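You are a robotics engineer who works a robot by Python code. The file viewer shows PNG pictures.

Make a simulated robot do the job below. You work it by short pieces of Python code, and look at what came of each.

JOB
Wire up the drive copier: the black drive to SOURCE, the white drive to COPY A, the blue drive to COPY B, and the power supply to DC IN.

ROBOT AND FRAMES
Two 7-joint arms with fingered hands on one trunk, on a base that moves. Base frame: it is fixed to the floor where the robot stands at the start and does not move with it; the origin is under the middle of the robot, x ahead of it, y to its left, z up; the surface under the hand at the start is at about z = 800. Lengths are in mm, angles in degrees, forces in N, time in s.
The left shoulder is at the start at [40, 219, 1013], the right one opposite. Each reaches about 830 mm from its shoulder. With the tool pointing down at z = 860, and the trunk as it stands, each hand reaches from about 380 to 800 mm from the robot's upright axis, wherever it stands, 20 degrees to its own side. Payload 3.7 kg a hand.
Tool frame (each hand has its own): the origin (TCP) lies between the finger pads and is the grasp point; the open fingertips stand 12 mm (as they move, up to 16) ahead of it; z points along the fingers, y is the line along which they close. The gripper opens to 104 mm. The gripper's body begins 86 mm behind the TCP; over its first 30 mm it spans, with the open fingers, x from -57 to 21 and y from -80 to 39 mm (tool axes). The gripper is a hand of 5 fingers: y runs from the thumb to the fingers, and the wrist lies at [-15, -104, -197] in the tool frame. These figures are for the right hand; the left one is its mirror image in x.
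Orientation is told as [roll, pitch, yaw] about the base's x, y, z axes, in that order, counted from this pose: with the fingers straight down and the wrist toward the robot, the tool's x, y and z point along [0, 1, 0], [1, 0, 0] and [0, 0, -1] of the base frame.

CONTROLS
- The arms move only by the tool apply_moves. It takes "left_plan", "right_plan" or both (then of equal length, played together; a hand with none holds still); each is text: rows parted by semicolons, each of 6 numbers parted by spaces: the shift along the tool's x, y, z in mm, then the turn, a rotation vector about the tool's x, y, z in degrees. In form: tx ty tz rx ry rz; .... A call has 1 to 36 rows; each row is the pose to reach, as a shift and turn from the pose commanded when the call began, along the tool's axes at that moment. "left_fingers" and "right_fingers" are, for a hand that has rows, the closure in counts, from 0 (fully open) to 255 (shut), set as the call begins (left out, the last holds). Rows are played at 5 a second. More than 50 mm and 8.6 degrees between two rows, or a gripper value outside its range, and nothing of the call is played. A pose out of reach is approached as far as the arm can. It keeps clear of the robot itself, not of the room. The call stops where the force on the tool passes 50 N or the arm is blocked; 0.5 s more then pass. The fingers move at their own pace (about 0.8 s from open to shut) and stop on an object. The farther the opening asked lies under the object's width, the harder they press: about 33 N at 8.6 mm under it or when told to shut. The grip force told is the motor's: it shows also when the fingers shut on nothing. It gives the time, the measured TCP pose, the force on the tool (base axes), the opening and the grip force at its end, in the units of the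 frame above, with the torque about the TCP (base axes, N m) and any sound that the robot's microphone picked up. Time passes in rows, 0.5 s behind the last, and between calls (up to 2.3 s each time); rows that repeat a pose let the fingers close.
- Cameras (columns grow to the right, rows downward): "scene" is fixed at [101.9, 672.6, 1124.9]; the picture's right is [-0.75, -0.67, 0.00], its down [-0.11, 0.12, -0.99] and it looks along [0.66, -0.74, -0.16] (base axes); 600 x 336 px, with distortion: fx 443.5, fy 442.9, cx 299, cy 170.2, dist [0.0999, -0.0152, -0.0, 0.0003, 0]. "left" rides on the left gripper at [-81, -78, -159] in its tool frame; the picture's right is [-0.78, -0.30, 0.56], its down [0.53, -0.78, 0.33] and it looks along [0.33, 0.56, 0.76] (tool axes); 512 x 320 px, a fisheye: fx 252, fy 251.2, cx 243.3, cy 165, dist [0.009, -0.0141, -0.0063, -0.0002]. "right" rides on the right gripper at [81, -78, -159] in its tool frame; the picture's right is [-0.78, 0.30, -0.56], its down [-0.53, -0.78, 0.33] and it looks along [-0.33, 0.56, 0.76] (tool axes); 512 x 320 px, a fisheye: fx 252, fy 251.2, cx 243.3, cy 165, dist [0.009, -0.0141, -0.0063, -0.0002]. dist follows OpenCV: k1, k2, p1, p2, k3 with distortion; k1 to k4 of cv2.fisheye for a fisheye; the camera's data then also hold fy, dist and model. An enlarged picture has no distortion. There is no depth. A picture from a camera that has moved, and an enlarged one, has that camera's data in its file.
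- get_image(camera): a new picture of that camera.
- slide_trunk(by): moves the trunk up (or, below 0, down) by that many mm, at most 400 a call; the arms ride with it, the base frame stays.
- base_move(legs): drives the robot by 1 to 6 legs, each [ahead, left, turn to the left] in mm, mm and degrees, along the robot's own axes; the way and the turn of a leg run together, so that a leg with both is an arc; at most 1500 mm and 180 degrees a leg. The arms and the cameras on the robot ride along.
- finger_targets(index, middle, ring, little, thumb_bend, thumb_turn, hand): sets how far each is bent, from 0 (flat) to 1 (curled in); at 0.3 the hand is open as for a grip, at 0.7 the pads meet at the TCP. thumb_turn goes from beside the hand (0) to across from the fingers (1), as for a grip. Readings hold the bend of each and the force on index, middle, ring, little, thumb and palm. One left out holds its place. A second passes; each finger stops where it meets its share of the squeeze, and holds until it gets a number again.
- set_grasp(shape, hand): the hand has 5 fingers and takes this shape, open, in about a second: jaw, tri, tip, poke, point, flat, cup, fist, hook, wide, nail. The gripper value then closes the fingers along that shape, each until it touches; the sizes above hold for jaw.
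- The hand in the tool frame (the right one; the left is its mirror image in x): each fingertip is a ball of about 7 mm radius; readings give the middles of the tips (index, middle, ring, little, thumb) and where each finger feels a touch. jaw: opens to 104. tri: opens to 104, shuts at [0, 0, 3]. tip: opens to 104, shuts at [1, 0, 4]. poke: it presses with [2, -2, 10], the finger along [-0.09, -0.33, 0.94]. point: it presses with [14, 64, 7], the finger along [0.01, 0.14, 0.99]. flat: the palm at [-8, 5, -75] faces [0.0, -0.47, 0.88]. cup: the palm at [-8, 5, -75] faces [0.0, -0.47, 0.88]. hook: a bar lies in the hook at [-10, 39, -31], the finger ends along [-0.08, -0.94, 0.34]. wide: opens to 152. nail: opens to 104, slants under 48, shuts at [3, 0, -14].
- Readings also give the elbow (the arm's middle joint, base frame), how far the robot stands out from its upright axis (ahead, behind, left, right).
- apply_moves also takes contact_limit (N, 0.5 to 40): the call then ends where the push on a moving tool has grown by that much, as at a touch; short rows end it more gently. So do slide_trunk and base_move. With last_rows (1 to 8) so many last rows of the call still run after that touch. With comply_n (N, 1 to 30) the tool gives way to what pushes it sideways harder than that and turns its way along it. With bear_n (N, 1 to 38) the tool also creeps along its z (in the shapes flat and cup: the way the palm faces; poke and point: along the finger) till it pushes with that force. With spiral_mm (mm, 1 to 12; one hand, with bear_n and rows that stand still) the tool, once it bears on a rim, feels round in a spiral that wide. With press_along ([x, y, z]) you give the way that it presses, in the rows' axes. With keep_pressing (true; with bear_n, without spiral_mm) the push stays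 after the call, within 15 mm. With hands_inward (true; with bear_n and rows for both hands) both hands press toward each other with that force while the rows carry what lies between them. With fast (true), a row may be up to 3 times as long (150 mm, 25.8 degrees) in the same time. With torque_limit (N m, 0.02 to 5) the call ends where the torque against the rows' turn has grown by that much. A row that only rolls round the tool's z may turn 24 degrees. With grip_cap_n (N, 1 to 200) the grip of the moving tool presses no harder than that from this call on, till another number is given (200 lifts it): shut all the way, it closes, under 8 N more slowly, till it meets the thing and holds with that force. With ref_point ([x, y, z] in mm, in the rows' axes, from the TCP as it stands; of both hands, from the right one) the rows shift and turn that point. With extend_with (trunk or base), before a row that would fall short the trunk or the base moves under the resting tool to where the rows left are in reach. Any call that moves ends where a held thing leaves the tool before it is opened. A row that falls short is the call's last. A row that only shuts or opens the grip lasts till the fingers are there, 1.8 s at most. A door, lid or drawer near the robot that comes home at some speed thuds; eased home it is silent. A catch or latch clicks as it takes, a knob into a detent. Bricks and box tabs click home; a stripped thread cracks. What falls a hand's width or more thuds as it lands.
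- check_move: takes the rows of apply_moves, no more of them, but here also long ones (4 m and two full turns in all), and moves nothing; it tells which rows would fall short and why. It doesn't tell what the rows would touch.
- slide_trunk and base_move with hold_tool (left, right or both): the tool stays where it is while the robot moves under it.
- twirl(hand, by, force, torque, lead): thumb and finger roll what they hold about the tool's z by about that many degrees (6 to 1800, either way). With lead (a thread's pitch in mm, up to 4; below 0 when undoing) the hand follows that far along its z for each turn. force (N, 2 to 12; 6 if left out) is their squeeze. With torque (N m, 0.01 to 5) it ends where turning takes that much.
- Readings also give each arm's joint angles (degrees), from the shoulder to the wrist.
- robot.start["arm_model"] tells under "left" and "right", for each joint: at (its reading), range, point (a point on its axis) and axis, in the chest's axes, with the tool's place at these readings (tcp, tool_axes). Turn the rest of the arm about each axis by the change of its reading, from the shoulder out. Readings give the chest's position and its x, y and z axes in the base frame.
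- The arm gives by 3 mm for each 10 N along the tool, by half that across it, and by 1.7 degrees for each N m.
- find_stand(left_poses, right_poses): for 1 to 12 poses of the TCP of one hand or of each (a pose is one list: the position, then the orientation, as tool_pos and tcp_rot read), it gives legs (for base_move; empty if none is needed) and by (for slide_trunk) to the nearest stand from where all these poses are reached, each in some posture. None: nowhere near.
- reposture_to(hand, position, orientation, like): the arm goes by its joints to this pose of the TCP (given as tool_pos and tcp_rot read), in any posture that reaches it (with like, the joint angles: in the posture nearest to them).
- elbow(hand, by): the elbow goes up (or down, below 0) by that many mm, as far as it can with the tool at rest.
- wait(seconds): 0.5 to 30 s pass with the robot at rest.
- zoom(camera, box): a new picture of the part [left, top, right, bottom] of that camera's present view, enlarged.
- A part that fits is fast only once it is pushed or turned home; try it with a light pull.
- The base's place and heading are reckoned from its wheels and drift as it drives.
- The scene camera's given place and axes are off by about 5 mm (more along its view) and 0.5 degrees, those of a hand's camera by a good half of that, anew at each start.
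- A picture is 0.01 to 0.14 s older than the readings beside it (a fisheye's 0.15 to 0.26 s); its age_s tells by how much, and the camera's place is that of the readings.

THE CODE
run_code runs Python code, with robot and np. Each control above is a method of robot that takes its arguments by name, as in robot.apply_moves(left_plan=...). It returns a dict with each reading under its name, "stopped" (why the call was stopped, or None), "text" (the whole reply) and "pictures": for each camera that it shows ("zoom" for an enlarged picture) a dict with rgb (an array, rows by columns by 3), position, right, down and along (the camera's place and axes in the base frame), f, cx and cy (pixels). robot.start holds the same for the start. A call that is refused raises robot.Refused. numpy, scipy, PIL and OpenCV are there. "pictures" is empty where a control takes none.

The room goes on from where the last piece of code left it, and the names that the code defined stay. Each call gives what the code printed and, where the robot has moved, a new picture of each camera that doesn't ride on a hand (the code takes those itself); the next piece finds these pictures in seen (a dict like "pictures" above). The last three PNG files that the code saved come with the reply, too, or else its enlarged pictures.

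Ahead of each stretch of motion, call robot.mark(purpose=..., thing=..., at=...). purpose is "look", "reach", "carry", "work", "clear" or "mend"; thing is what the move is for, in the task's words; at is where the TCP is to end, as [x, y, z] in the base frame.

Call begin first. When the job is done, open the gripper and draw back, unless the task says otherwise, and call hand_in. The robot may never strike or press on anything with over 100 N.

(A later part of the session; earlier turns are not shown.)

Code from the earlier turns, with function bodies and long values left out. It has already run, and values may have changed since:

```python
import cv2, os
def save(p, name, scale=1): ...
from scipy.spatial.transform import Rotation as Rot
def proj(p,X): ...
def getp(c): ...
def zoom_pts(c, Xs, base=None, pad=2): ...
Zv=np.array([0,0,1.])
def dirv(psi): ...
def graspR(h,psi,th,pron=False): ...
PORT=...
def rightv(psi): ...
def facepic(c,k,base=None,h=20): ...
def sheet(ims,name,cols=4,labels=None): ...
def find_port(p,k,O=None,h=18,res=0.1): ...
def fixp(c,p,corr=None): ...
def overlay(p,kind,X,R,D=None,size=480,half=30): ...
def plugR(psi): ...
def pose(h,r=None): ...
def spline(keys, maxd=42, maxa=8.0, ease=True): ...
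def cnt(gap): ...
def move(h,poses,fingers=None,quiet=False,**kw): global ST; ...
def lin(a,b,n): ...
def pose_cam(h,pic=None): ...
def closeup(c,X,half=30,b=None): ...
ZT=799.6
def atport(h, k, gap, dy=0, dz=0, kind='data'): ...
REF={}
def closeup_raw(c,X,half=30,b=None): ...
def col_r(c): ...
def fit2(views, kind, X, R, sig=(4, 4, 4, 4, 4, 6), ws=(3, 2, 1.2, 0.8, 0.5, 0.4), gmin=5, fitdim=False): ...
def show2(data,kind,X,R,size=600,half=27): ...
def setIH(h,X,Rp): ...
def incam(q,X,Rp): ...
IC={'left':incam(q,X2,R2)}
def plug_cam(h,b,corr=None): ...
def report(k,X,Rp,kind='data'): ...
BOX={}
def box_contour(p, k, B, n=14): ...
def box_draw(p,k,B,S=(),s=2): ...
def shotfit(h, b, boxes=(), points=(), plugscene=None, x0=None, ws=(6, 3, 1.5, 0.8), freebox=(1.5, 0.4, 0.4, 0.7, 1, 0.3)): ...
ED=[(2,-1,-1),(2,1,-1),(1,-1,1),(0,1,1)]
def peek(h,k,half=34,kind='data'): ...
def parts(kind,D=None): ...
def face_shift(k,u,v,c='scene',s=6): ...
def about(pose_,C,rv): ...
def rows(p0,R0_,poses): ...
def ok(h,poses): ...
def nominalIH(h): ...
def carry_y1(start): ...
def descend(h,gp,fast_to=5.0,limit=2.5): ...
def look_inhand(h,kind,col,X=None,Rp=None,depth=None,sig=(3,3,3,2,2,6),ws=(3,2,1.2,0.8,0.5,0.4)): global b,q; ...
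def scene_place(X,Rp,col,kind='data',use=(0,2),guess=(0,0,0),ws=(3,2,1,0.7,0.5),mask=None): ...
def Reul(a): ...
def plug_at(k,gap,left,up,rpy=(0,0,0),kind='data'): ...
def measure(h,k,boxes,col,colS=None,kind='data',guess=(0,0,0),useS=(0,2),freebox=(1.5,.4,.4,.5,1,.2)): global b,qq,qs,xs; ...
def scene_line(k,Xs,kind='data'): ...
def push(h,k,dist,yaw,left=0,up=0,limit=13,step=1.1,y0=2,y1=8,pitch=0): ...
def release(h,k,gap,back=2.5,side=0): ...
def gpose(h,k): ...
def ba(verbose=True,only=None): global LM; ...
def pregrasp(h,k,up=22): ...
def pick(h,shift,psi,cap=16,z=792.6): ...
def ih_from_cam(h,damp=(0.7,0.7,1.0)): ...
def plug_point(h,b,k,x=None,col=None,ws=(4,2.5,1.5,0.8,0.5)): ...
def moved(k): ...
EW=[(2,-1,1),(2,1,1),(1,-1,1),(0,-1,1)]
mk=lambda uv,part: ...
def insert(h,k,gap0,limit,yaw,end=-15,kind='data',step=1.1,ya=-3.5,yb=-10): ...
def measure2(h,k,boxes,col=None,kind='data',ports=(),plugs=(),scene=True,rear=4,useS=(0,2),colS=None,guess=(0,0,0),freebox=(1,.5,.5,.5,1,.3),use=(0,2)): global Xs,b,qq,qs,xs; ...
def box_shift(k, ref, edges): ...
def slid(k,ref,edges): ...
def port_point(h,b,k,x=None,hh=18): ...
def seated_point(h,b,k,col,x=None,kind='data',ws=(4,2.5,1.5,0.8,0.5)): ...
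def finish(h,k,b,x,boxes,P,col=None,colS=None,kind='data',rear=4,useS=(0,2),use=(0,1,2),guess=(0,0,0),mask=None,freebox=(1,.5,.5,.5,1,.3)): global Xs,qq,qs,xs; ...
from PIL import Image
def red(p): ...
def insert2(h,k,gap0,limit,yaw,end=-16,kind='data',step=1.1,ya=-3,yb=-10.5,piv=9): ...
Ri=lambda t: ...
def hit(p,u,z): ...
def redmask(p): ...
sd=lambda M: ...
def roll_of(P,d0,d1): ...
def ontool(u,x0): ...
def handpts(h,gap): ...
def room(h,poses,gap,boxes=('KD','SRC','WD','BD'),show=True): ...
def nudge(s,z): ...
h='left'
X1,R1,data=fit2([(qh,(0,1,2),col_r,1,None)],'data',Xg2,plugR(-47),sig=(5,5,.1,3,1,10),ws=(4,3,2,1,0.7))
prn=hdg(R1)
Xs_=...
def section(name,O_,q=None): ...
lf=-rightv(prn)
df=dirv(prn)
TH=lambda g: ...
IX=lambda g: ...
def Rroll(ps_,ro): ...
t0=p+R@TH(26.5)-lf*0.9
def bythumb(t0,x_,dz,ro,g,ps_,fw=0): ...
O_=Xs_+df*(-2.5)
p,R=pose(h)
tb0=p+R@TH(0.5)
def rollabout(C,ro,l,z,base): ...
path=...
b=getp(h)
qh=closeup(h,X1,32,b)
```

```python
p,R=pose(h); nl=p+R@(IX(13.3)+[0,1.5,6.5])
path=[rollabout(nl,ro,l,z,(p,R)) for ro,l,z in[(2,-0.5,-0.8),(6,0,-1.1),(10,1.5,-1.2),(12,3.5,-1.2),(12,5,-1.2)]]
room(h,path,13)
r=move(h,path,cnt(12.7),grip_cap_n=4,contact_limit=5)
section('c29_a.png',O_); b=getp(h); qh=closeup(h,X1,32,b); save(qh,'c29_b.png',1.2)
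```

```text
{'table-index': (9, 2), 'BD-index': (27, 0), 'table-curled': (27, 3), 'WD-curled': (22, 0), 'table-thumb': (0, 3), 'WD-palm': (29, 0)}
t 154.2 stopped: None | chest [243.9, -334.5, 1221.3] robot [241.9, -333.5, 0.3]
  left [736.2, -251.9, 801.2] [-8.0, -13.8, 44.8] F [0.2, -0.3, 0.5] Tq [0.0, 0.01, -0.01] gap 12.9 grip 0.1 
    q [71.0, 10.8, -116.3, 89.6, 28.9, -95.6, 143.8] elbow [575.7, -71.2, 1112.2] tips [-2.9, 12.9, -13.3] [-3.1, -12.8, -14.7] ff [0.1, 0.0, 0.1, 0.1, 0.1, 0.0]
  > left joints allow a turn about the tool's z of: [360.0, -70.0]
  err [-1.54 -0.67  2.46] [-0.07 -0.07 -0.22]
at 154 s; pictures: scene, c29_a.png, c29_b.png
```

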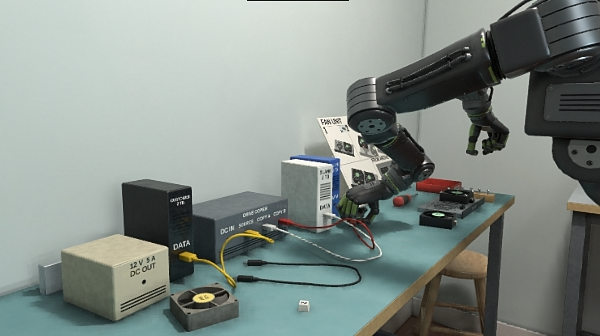

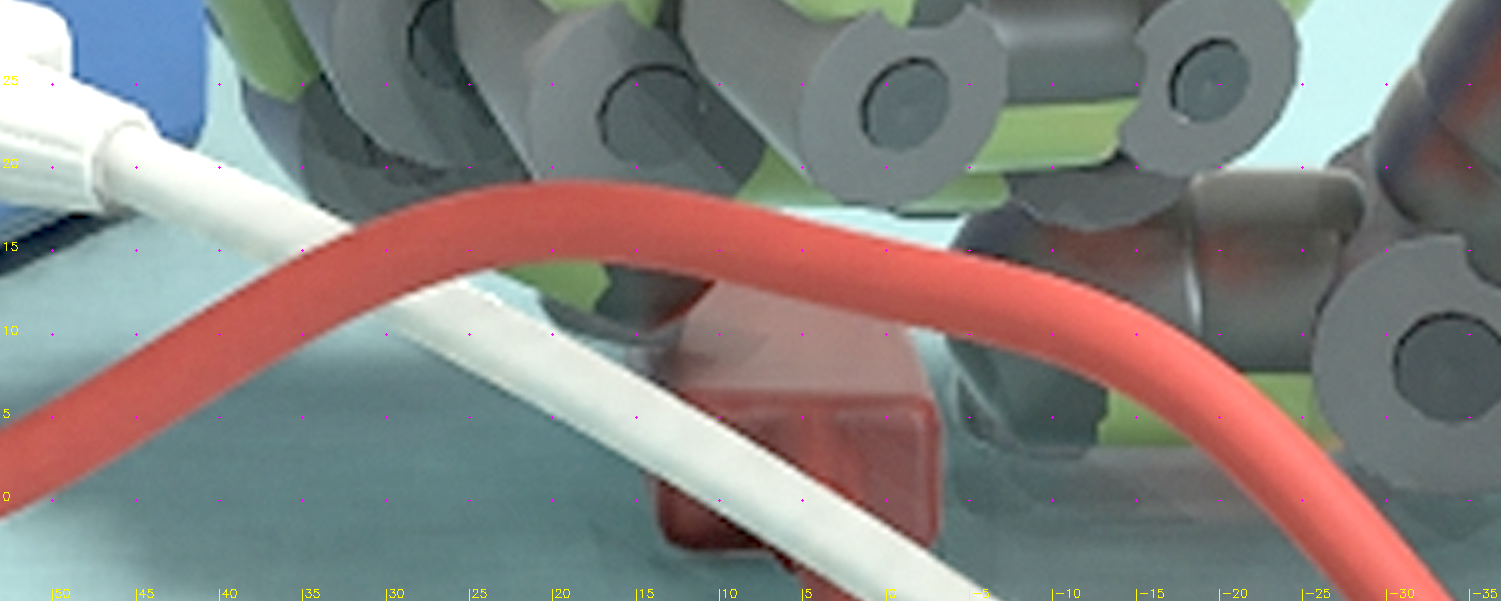

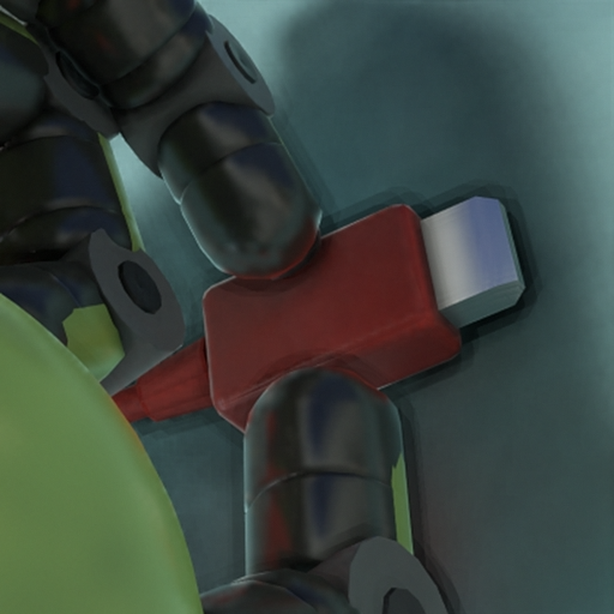

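```python
p,R=pose(h); tb0=p+R@TH(12.9)
path=[rollabout(tb0,ro,l,z,(p,R)) for ro,l,z in[(0,1.2,-0.1),(-1,2.3,-0.3),(-3.5,2.9,-0.7),(-6,3.2,-1.1),(-8.5,3.3,-1.5),(-11,3.3,-2.0),(-13,3.3,-2.5),(-13.5,3.3,-3.2),(-13.5,3.3,-3.2)]]
room(h,path,13)
r=move(h,path,grip_cap_n=3,contact_limit=9)
section('c30_a.png',O_); b=getp(h); qh=closeup(h,X1,32,b); save(qh,'c30_b.png',1.2)
```

```text
{'table-index': (2, 7), 'WD-index': (25, 6), 'BD-index': (22, 6), 'table-curled': (23, 7), 'WD-curled': (13, 6), 'table-thumb': (2, 0), 'WD-palm': (19, 7)}
t 156.2 stopped: stopped in row 7 (left hand): the force on the tool changed by as much as was asked; the commanded pose now lies on the row's line, as far along as the tool got | chest [244.2, -333.8, 1218.6] robot [241.9, -333.5, 0.3]
  left [741.6, -251.3, 801.5] [-8.7, -3.4, 45.1] F [1.5, 0.6, 6.0] Tq [0.03, -0.04, 0.02] gap 13.5 grip 0.0 
    q [72.9, 16.1, -112.1, 91.4, 35.2, -87.1, 139.7] elbow [571.7, -43.9, 1120.3] tips [-3.2, 14.4, -13.2] [-1.4, -13.9, -15.7] ff [5.6, 0.0, 0.0, 0.0, 0.1, 0.0]
  > left_touch: [[2.0, 9.5, -8.1], -, -, -, -]
  > left joints allow a turn about the tool's z of: [360.0, -80.0]
  > stopped in row 7 (left hand): the force on the tool changed by as much as was asked; the commanded pose now lies on the row's line, as far along as the tool got
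  err [5.2  0.64 7.34] [ 1.73 -2.66  0.27]
at 158 s; pictures: scene, c30_a.png, c30_b.png
```

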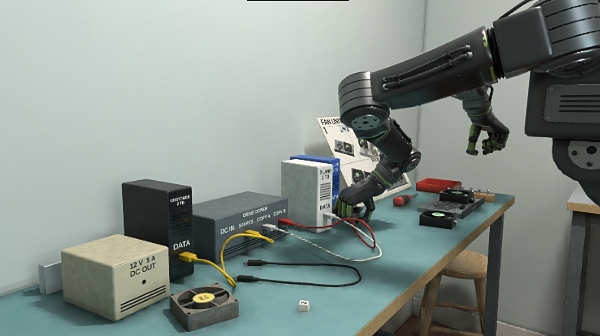

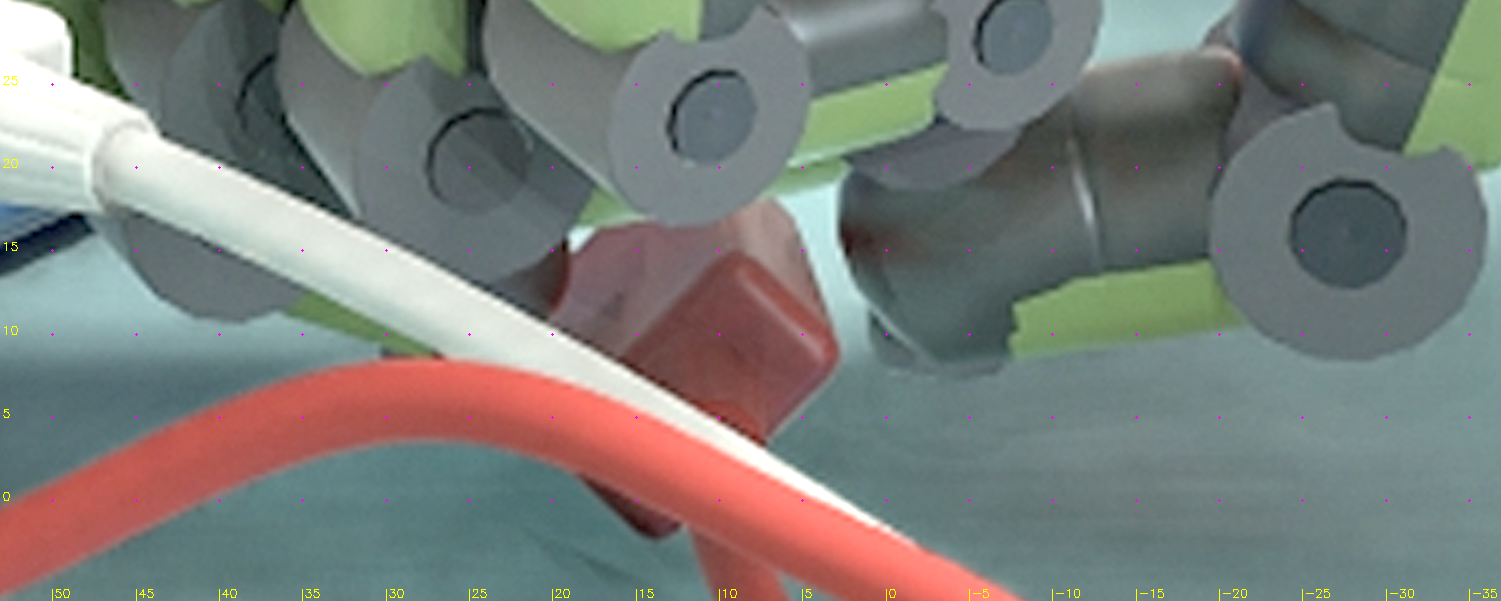

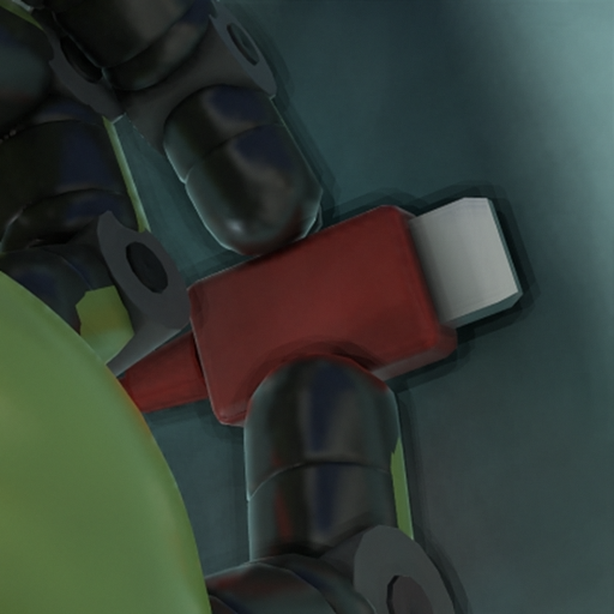

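```python
section('c31_a.png',O_); b=getp(h); qh=closeup(h,X1,32,b); save(qh,'c31_b.png',1.2)
save(closeup('scene',np.array([690,-180,825.]),120),'c31_c.png',2)
print(b.get('age_s'))
```

```text
0.226
at 158 s; pictures: c31_a.png, c31_b.png, c31_c.png
```

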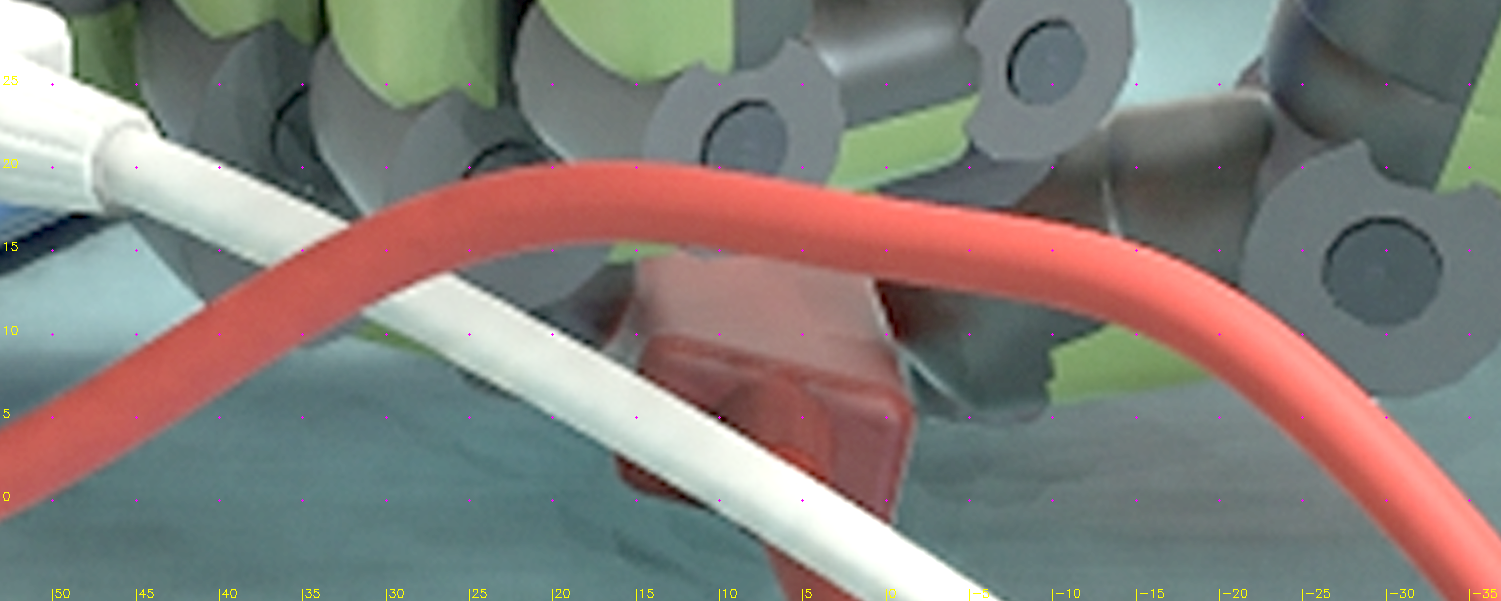

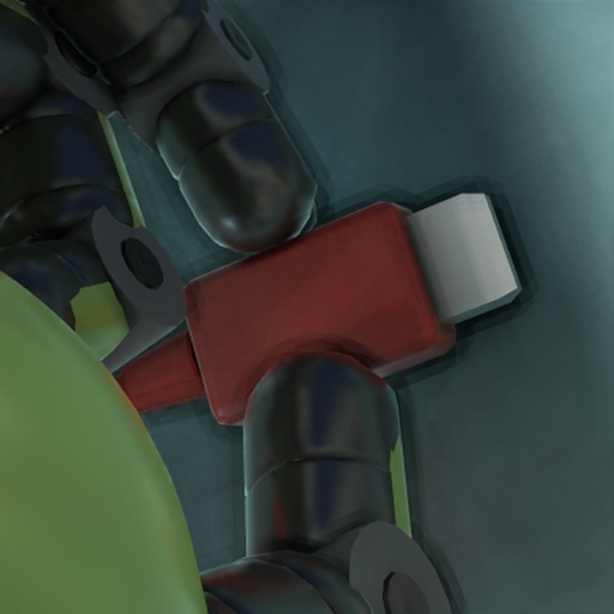

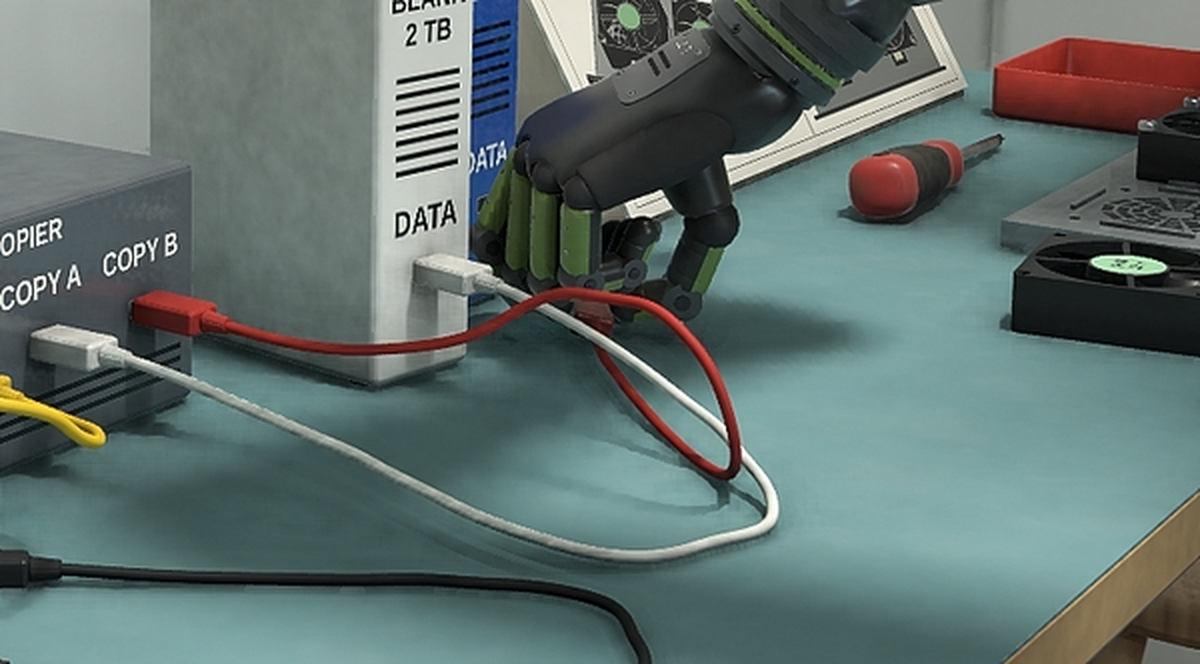

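```python
p,R=pose(h); tb0=p+R@TH(14)
path=[rollabout(tb0,ro,l,z,(p,R)) for ro,l,z in[(-0.7,0,-1),(-1.4,0,-2),(-2,0,-3),(-2.3,0,-4),(-2.3,0,-5),(-2.3,0,-6),(-2.3,0,-6)]]
r=move(h,path,grip_cap_n=3,contact_limit=9)
section('c32_a.png',O_); b=getp(h); qh=closeup(h,X1,32,b); save(qh,'c32_b.png',1.2)
```

```text
t 159.4 stopped: None | chest [244.6, -333.5, 1218.6] robot [241.9, -333.5, 0.3]
  left [739.0, -248.9, 793.7] [-8.1, -0.4, 45.2] F [0.4, 0.8, 3.2] Tq [-0.01, 0.02, -0.05] gap 14.2 grip 0.0 
    q [72.1, 17.1, -111.2, 90.6, 36.6, -84.5, 138.1] elbow [572.5, -37.9, 1119.8] tips [-3.6, 14.0, -14.0] [-2.3, -15.2, -14.7] ff [3.8, 0.1, 0.0, 0.0, 2.4, 0.0]
  > left_touch: [[-1.1, 9.3, -12.3], -, -, -, [-3.4, -7.4, -15.2]]
  > left joints allow a turn about the tool's z of: [360.0, -90.0]
  err [-2.18  2.82 -1.17] [-0.08  0.92  0.11]
at 159 s; pictures: scene, c32_a.png, c32_b.png
```

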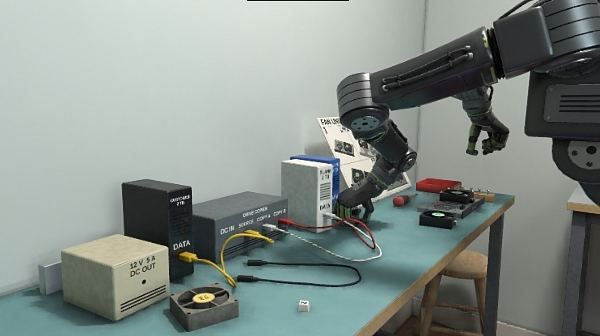

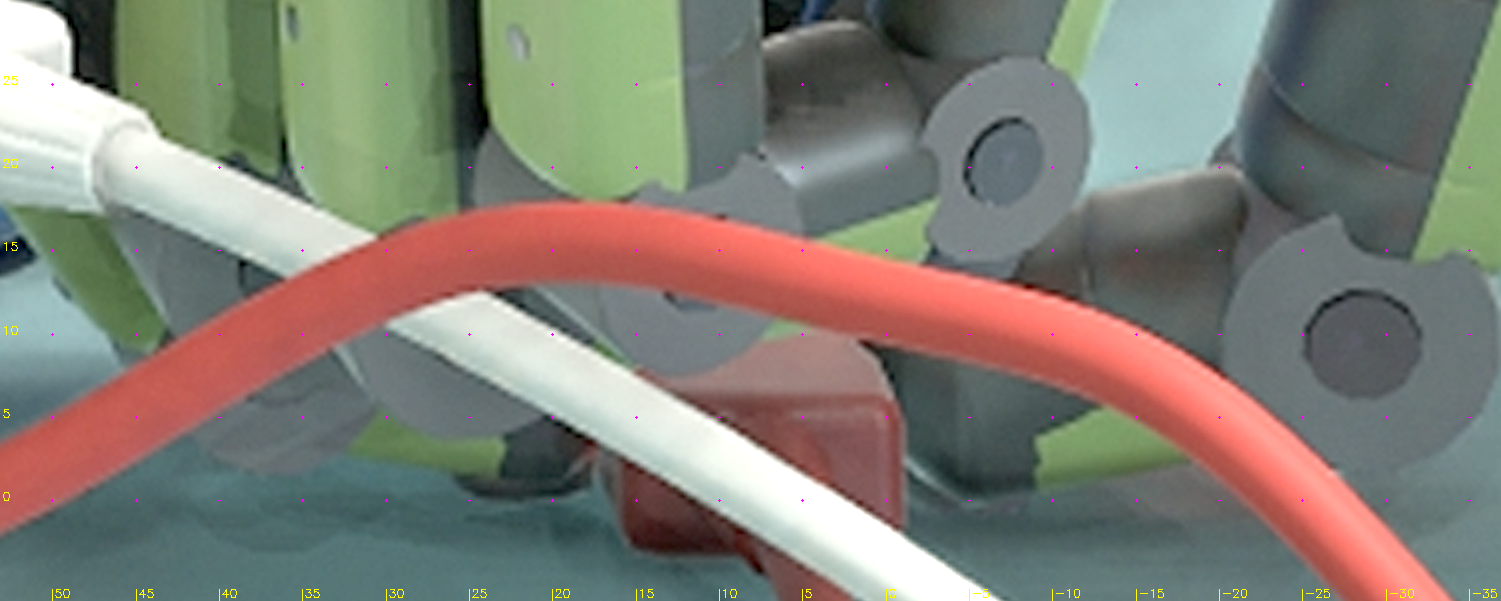

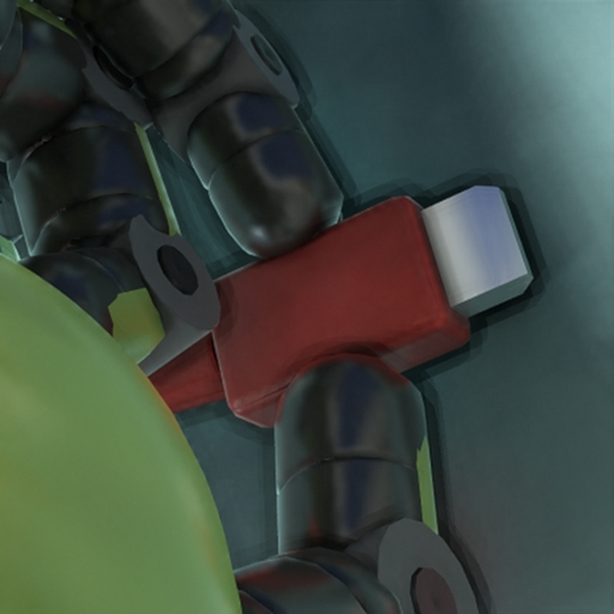

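```python
robot.mark(purpose='reach',thing='red cable plug for the blue drive',at=[float(v) for v in pose(h)[0]])
r=move(h,[pose(h)]*4,255,grip_cap_n=16)
pc,Rc=pose_cam(h); ims=look_inhand(h,'data',col_r,X=pc+Rc@np.array([-3.5,-0.5,-11]),Rp=plugR(-47)); sheet(ims,'c33_b.png',2)
section('c33_a.png',O_)
```

```text
t 160.7 stopped: None | chest [244.7, -333.6, 1218.6] robot [241.9, -333.5, 0.3]
  left [738.9, -249.1, 793.5] [-8.2, -0.5, 45.0] F [0.7, 0.3, 3.3] Tq [0.05, 0.0, -0.06] gap 13.1 grip 15.6 
    q [72.1, 17.1, -111.2, 90.6, 36.5, -84.5, 138.2] elbow [572.5, -37.9, 1119.8] tips [-3.6, 14.0, -14.0] [-2.2, -14.2, -14.9] ff [14.4, 0.0, 0.0, 0.1, 13.4, 0.0]
  > left_mean force: [1.01, 0.85, 3.21]
  > left_touch: [[1.1, 8.9, -8.9], -, -, -, [-0.9, -8.6, -11.5]]
  > right_mean force: [-0.05, -0.08, 0.07]
  > left joints allow a turn about the tool's z of: [360.0, -90.0]
  err [-0.1 -0.2 -0.2] [ 0.   -0.14 -0.2 ]
fit [ 739.65 -251.48  804.56] [  1.16  -0.46 -47.24] [(101, 0.06)] +- [0.13 0.19 0.36 1.35 0.79 0.38] 
in camera [  0.63  32.01 180.03] range 182.9 | in tool [ -2.82  -0.33 -10.27] | turn to tool [ 0.77 -0.39 -2.35]
at 161 s; pictures: scene, c33_b.png, c33_a.png
```

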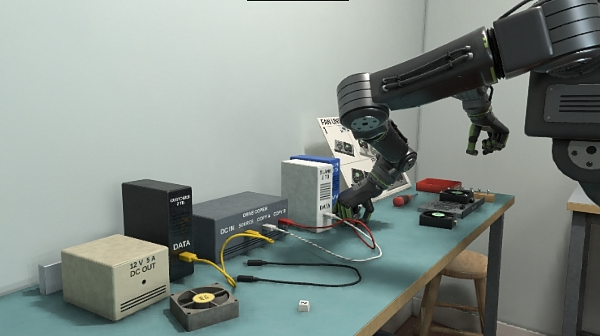

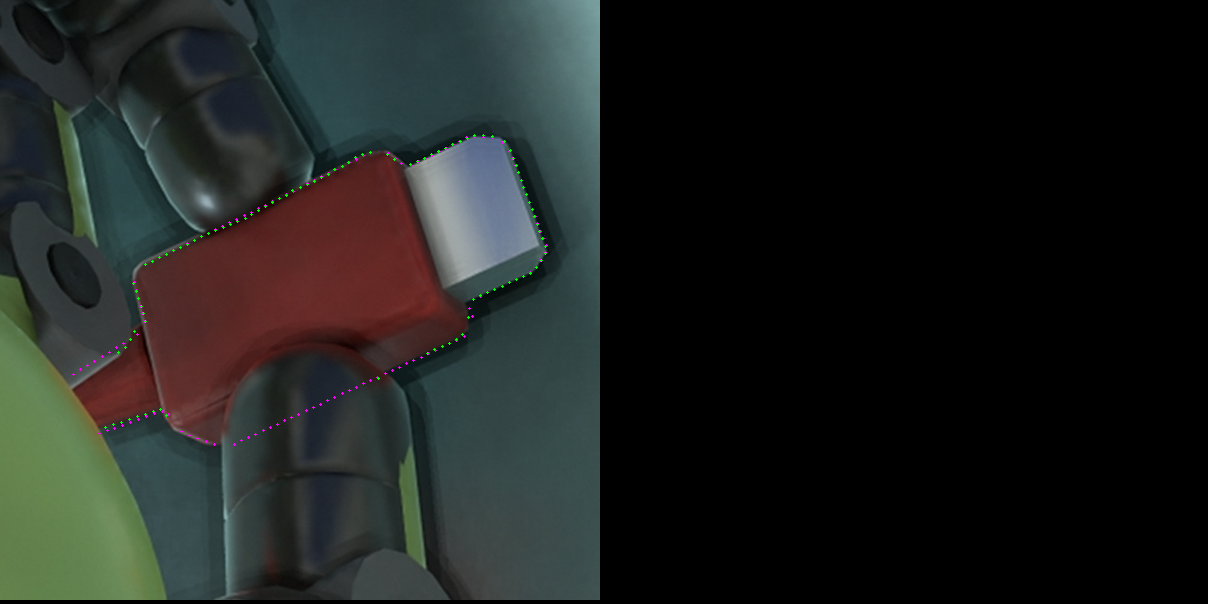

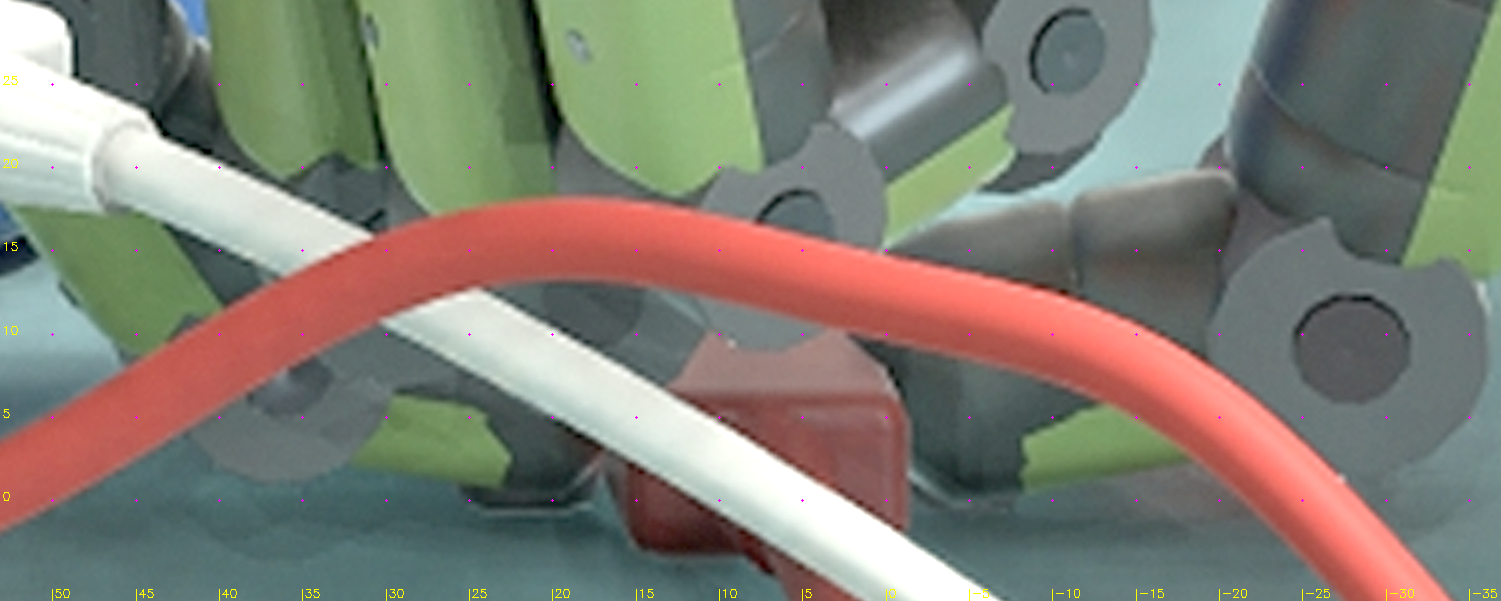

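```python
print(ED,EW)
P=port_point(h,b,'BD')
print(box_contour(fixp(h,b),'BD',BOX['BD']))
EB=[(2,-1,-1),(2,-1,1),(2,1,-1),(1,-1,1)]
x,SS,dB=shotfit(h,b,[('BD',EB)],P,ws=(7,4,2,1),freebox=(1.5,1,1,1,1,.5))
Image.fromarray(box_draw(fixp(h,b,x),'BD',BOX['BD']+dB,SS[0])).save('c34_a.png')
Xn,Rn=plug_cam(h,b,x); print('plug by the drive',Xn,'reading',pose(h)[0]+pose(h)[1]@np.array([-2.8,-0.3,-10.3]))
print(REF.keys())
```

```text
[(2, -1, -1), (2, 1, -1), (1, -1, 1), (0, 1, 1)] [(2, -1, 1), (2, 1, 1), (1, -1, 1), (0, -1, 1)]
port BD 0.63 [-0.4 -3.2]
{(0, -1, -1): 1, (0, -1, 1): -1, (1, -1, -1): 1, (1, -1, 1): -1, (2, -1, 1): -1, (2, 1, -1): 1}
shot [ 0.91  1.81 -1.22 -0.11  0.17  0.21] +- [1.01 1.11 2.03 0.39 0.35 0.33] box [-0.26 -0.46 -0.48  0.   -0.    0.1 ] [(26, 0.06)] points [0.0] scene []
plug by the drive [ 737.93 -253.7   804.11] reading [ 739.54 -250.3   804.09]
dict_keys(['KD', 'WD', 'PSU', 'DCIN', 'SRC', 'CPA', 'CPB'])
at 161 s; pictures: c34_a.png
```

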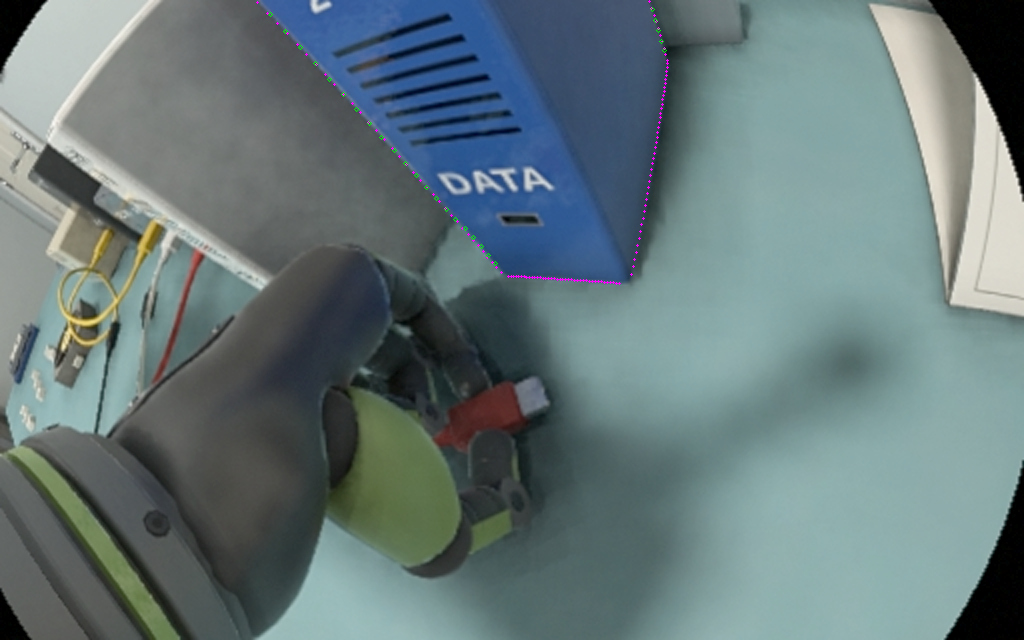

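```python
REF['BD']=[]
for u,v in [r_[2:] for r_ in REF['WD']]:
    O,ps=PORT['BD']; X=O+rightv(ps)*u+Zv*v; print(u,v)
    REF['BD'].append(('scene',zoom_pts('scene',[X+a*rightv(ps)*22+b_*Zv*22 for a in(-1,1) for b_ in(-1,1)]),u,v))
p,R=pose(h); setIH(h,Xn,plugR(-47.2)); 
e=atport(h,'BD',8); print(e[0])
keys=[(p+Zv*12+rightv(-45)*2,R),(np.array([732,-260,826.]),graspR(h,-25,8)),atport(h,'BD',32,0,1),e]
path=[(p+Zv*4,R),keys[0]]+spline(keys,maxd=16)
room(h,[(a+[-2,-3,0],R_) for a,R_ in path],12); room(h,[about(atport(h,'BD',-9),PORT['BD'][0],Zv*8)],12); print(len(path))
if ok(h,path+[atport(h,'BD',-10),about(atport(h,'BD',-30),PORT['BD'][0],Zv*8)]):
    robot.mark(purpose='carry',thing='red cable plug to the blue drive',at=[float(v) for v in e[0]])
    r=move(h,path)
    b=getp(h); x,SS,dB=shotfit(h,b,[('BD',ED)],ws=(7,4,2,1))
    Image.fromarray(box_draw(fixp(h,b,x),'BD',BOX['BD']+dB,SS[0])).save('c35_a.png')
    save(closeup('scene',PORT['BD'][0]-dirv(6)*25,40),'c35_b.png',2)
```

```text
0 0
-10 19
10 19
-13 104
0 104
13 104
0 96
in hand [ -4.05  -3.85 -10.17]
[ 762.68 -260.66  834.24]
{'table-index': (5, 0), 'WD-index': (25, 0), 'BD-index': (22, 0), 'table-curled': (26, 0), 'WD-curled': (13, 0), 'table-thumb': (6, 0), 'BD-thumb': (26, 11), 'WD-palm': (19, 0), 'BD-palm': (28, 11)}
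{'WD-index': (26, 0), 'BD-index': (10, 0), 'BD-curled': (24, 0), 'BD-thumb': (3, 0), 'BD-palm': (7, 0), 'BD-camera': (29, 0)}
12
every row is in reach
t 163.5 stopped: None | chest [245.0, -335.3, 1221.3] robot [241.9, -333.5, 0.3]
  left [761.5, -262.8, 832.0] [-7.9, -0.2, 98.1] F [0.1, -0.4, -0.9] Tq [0.01, -0.01, 0.0] gap 13.1 grip 15.8 
    q [68.9, -0.6, -94.1, 56.7, 53.8, -107.8, 160.2] elbow [576.4, -135.7, 1106.1] tips [-5.2, 13.6, -14.7] [-2.2, -14.2, -14.9] ff [13.5, 0.1, 0.0, 0.0, 13.4, 0.0]
  > left_touch: [[-0.7, 8.4, -10.8], -, -, -, [-3.3, -7.7, -12.7]]
  > left joints allow a turn about the tool's z of: [360.0, -30.0]
  err [-1.18 -2.14 -2.24] [-0.34  0.25 -0.22]
shot [-1.97  3.36  0.05  0.2  -0.1   0.06] +- [0.79 0.79 1.1  0.32 0.26 0.33] box [-0.27  0.04 -0.02  0.04  0.    0.02] [(67, 0.08)] points [] scene []
at 164 s; pictures: scene, c35_a.png, c35_b.png
```

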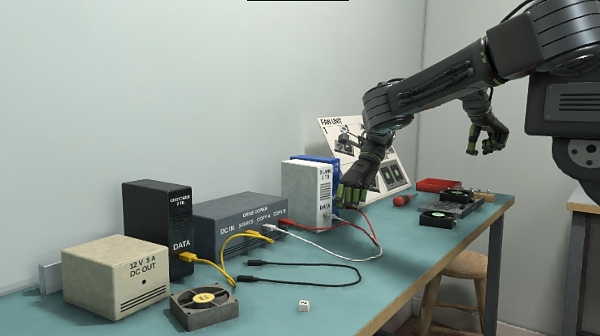

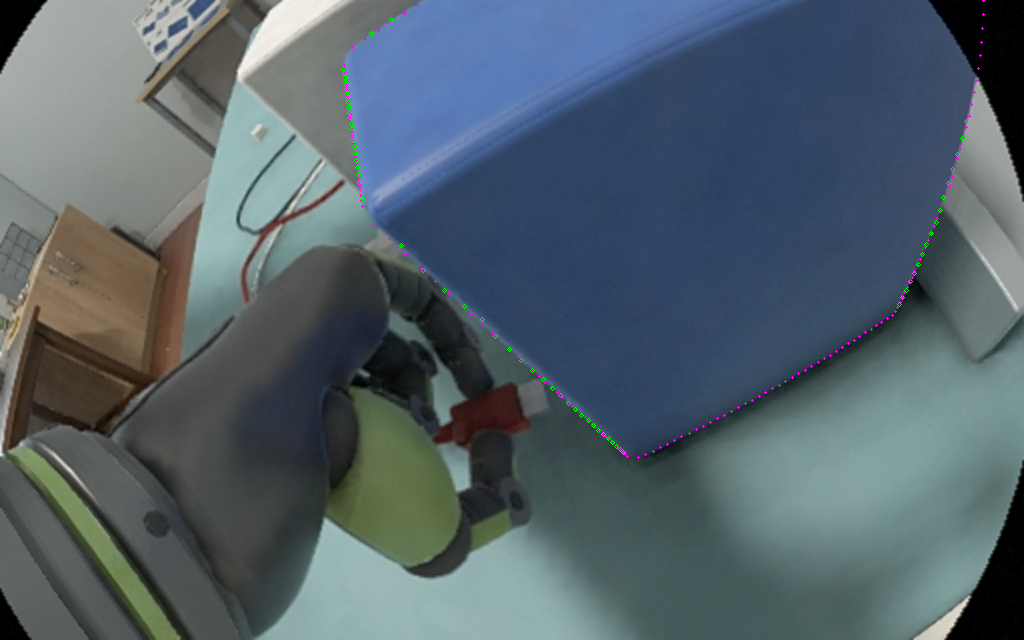

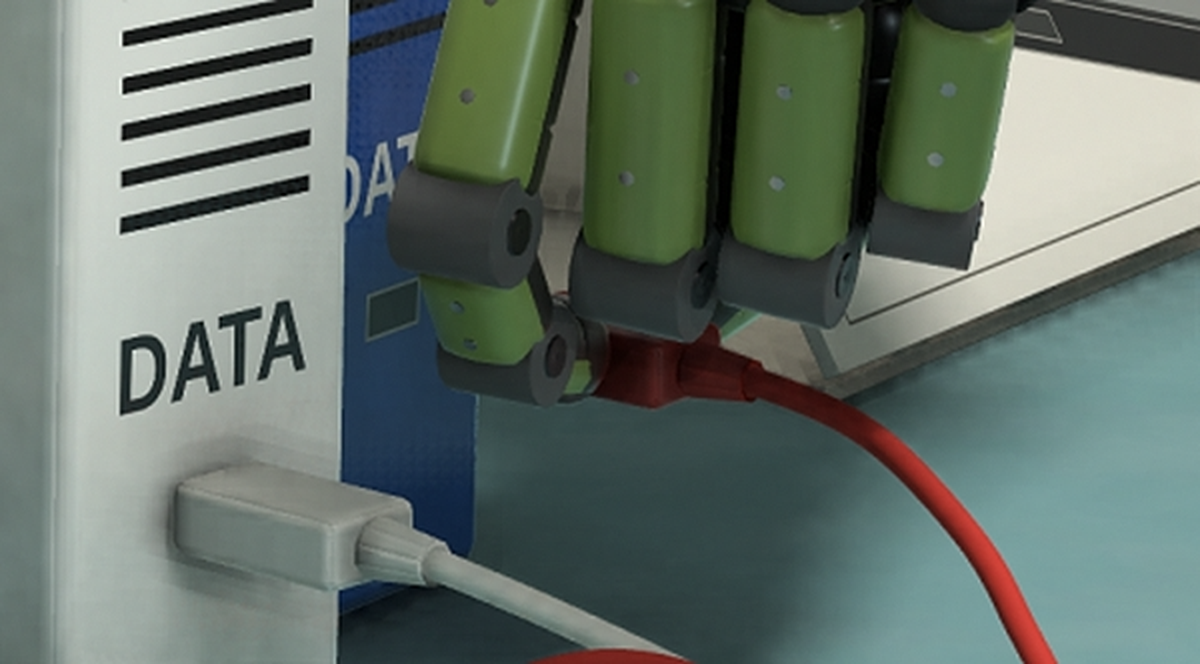

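```python
BB=[('BD',ED+[(0,-1,-1)])]
Xl,Rl=plug_cam(h,b,x); report('BD',Xl,Rl)
qq=fixp(h,closeup_raw(h,Xl,34,b),x)
Xl,Rl,data=fit2([(qq,(0,1,2),col_r,1,None)],'data',Xl,Rl,sig=(2,2,1,2,2,4),ws=(2.5,1.5,1,0.7,0.5)); report('BD',Xl,Rl); ims=show2(data,'data',Xl,Rl)
c,Rc=incam(qq,Xl,Rl); print('range',np.linalg.norm(c))
qs=closeup('scene',Xl,22); qr=red(qs); u0=proj(qs,Xl-Rl[:,0]*1)[0]; v0=proj(qs,Xl-Rl[:,0]*13+Zv*2.5)[1]
Xs,Rs_,data=fit2([(qr,(0,2),lambda c:c[...,0]>128,1,lambda uv,part:(uv[:,0]>u0)&((uv[:,1]>v0)|(part==2)))],'data',Xl,Rl,sig=(3,3,3,3,3,.3),ws=(2.5,1.5,1,0.7,0.5)); scene_line('BD',Xs); report('BD',Xs,Rs_)
ims+=show2(data,'data',Xs,Rs_)+[overlay(qs,'data',Xs,Rs_,size=600,half=22)]
xs,_,_=shotfit(h,b,[('BD',ED)],(),(c,Xs),x0=x,ws=(1.5,1)); IC[h]=(c,Rc); Xn,Rn=plug_cam(h,b,xs); report('BD',Xn,Rn)
sheet([cv2.resize(i,(500,500)) for i in ims],'c36_a.png',3)
print('port in scene',find_port(fixp('scene',facepic('scene','BD',getp('scene'))),'BD',h=12)[1:])
```

```text
tip to BD: gap 13.3  left -1.6  up 0.3 | roll pitch yaw [ 1.1  -0.2  -0.27]
fit [ 760.99 -265.48  843.63] [ 2.51 -1.17  1.91] [(88, 0.05)] +- [0.16 0.21 0.44 1.48 1.23 0.52] 
tip to BD: gap 13.0  left -2.4  up -0.8 | roll pitch yaw [ 2.51 -1.17 -4.21]
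range 184.1468091369636
fit [ 762.06 -265.02  844.32] [ 0.46 -2.52  1.89] [(21, 0.04)] +- [1.58 2.47 0.7  1.42 0.9  0.3 ] 
scene: if the body is centred sideways, gap 12.0, body up -0.4 (gap grows 0.56 per mm left)
tip to BD: gap 11.9  left -2.1  up 0.5 | roll pitch yaw [ 0.46 -2.52 -4.23]
shot [-2.41  3.17 -0.14  0.53 -0.11  0.37] +- [0.68 0.75 0.48 0.26 0.21 0.3 ] box [ 0.07  0.04 -0.25  0.4  -0.    0.09] [(68, 0.08)] points [] scene [1.4]
tip to BD: gap 12.9  left -1.5  up 0.0 | roll pitch yaw [ 2.71 -1.01 -4.59]
port in scene (0.6326102018356323, (np.float64(-0.05938583314418722), np.float64(-0.1315663337707509)))
at 164 s; pictures: c36_a.png
```

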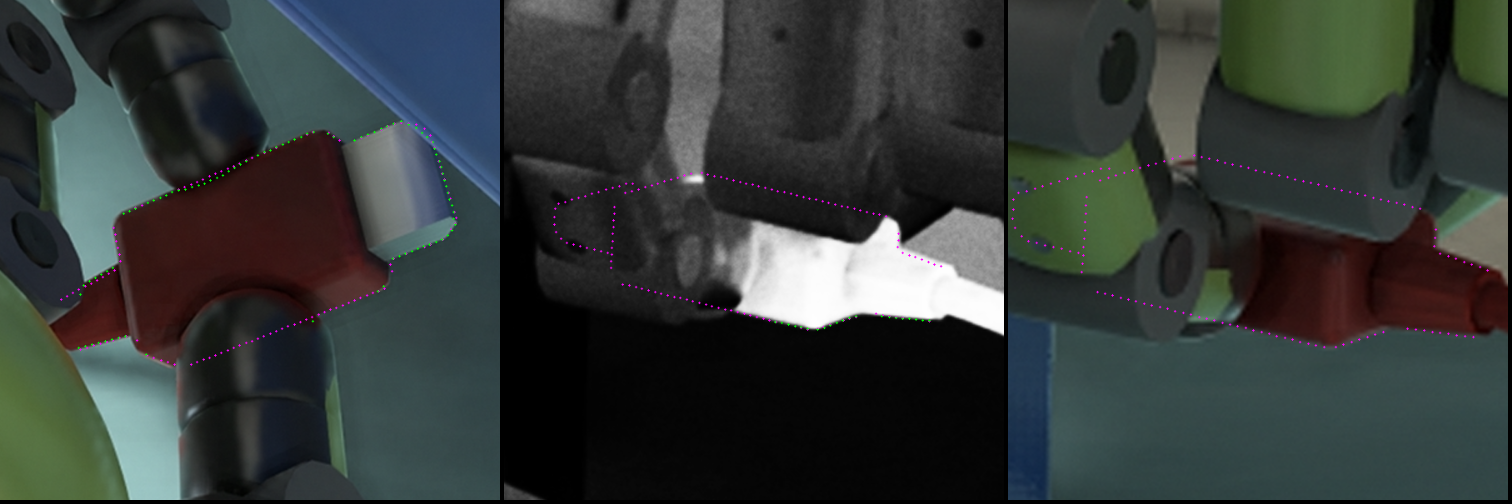

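```python
def check_red(h,k,boxes,name,P=()):
    global b,x,qq,qs
    b=getp(h); x,SS,dB=shotfit(h,b,boxes,P,ws=(7,4,2,1))
    Xl,Rl=plug_cam(h,b,x); qq=fixp(h,closeup_raw(h,Xl,34,b),x)
    Xl,Rl,data=fit2([(qq,(0,2),col_r,1,None)],'data',Xl,Rl,sig=(2,2,0.3,1,1,4),ws=(2.5,1.5,1,0.7,0.5)); report(k,Xl,Rl); ims=show2(data,'data',Xl,Rl)
    c,Rc=incam(qq,Xl,Rl); print('range',np.linalg.norm(c))
    qs=closeup('scene',Xl,22); qr=red(qs); u0=proj(qs,Xl-Rl[:,0]*1)[0]; v0=proj(qs,Xl-Rl[:,0]*13+Zv*2.5)[1]
    Xs,Rs_,data=fit2([(qr,(0,2),lambda c:c[...,0]>128,1,lambda uv,part:(uv[:,0]>u0)&((uv[:,1]>v0)|(part==2)))],'data',Xl,Rl,sig=(3,3,3,1.5,2,.3),ws=(2.5,1.5,1,0.7,0.5)); scene_line(k,Xs); report(k,Xs,Rs_)
    ims+=[overlay(qs,'data',Xs,Rs_,size=600,half=22)]
    xs,_,_=shotfit(h,b,boxes,P,(c,Xs),x0=x,ws=(1.5,1)); IC[h]=(c,Rc); Xn,Rn=plug_cam(h,b,xs); report(k,Xn,Rn)
    sheet(ims,name,2)
IC[h]=(c*183/np.linalg.norm(c),Rc)
setIH(h,*plug_at('BD',12.6,-1.7,0.3,(0.8,-0.5,-4.0)))
p,R=pose(h); e=atport(h,'BD',4)
r=move(h,lin((p,R),e,[0.3,0.65,0.9,1]))
check_red(h,'BD',[('BD',ED)],'c37_a.png')
```

```text
in hand [ -1.29  -1.9  -12.9 ]
t 164.8 stopped: None | chest [245.1, -335.4, 1221.3] robot [241.9, -333.5, 0.3]
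  left [770.6, -261.3, 834.1] [-7.5, 0.0, 101.9] F [0.2, 0.3, 0.4] Tq [0.01, -0.02, -0.01] gap 13.0 grip 16.3 
    q [68.9, -2.7, -92.8, 50.6, 54.4, -107.4, 159.7] elbow [575.0, -147.6, 1108.3] tips [-5.2, 13.6, -14.7] [-2.6, -13.8, -14.7] ff [13.3, 0.0, 0.0, 0.0, 13.2, 0.1]
  > left_touch: [[-1.5, 9.1, -9.9], -, -, -, [-2.2, -8.0, -11.6]]
  > left joints allow a turn about the tool's z of: [170.0, -40.0]
  err [0.85 0.65 2.23] [ 0.57 -0.06 -0.2 ]
shot [-2.25  2.31 -1.2   0.01  0.12  0.21] +- [0.86 0.69 1.12 0.29 0.27 0.36] box [-0.53  0.07  0.02 -0.08 -0.    0.02] [(69, 0.11)] points [] scene []
fit [ 769.8  -264.98  845.06] [ 1.75 -0.65  3.91] [(39, 0.1)] +- [0.19 0.15 0.29 0.96 0.97 0.51] 
tip to BD: gap 4.1  left -2.1  up 0.5 | roll pitch yaw [ 1.75 -0.65 -2.21]
range 182.49212415342336
fit [ 770.24 -264.44  844.11] [ 0.62 -1.39  3.92] [(22, 0.05)] +- [1.52 2.51 0.7  1.12 0.74 0.3 ] 
scene: if the body is centred sideways, gap 4.0, body up -0.5 (gap grows 0.57 per mm left)
tip to BD: gap 3.6  left -1.6  up -0.2 | roll pitch yaw [ 0.62 -1.39 -2.2 ]
shot [-2.73  2.42 -0.26  0.15  0.33  0.33] +- [0.79 0.67 0.5  0.28 0.23 0.34] box [-0.54  0.08 -0.15 -0.29  0.    0.11] [(69, 0.11)] points [] scene [0.9]
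tip to BD: gap 4.2  left -1.4  up -0.2 | roll pitch yaw [ 1.76 -0.78 -2.44]
at 165 s; pictures: scene, c37_a.png
```

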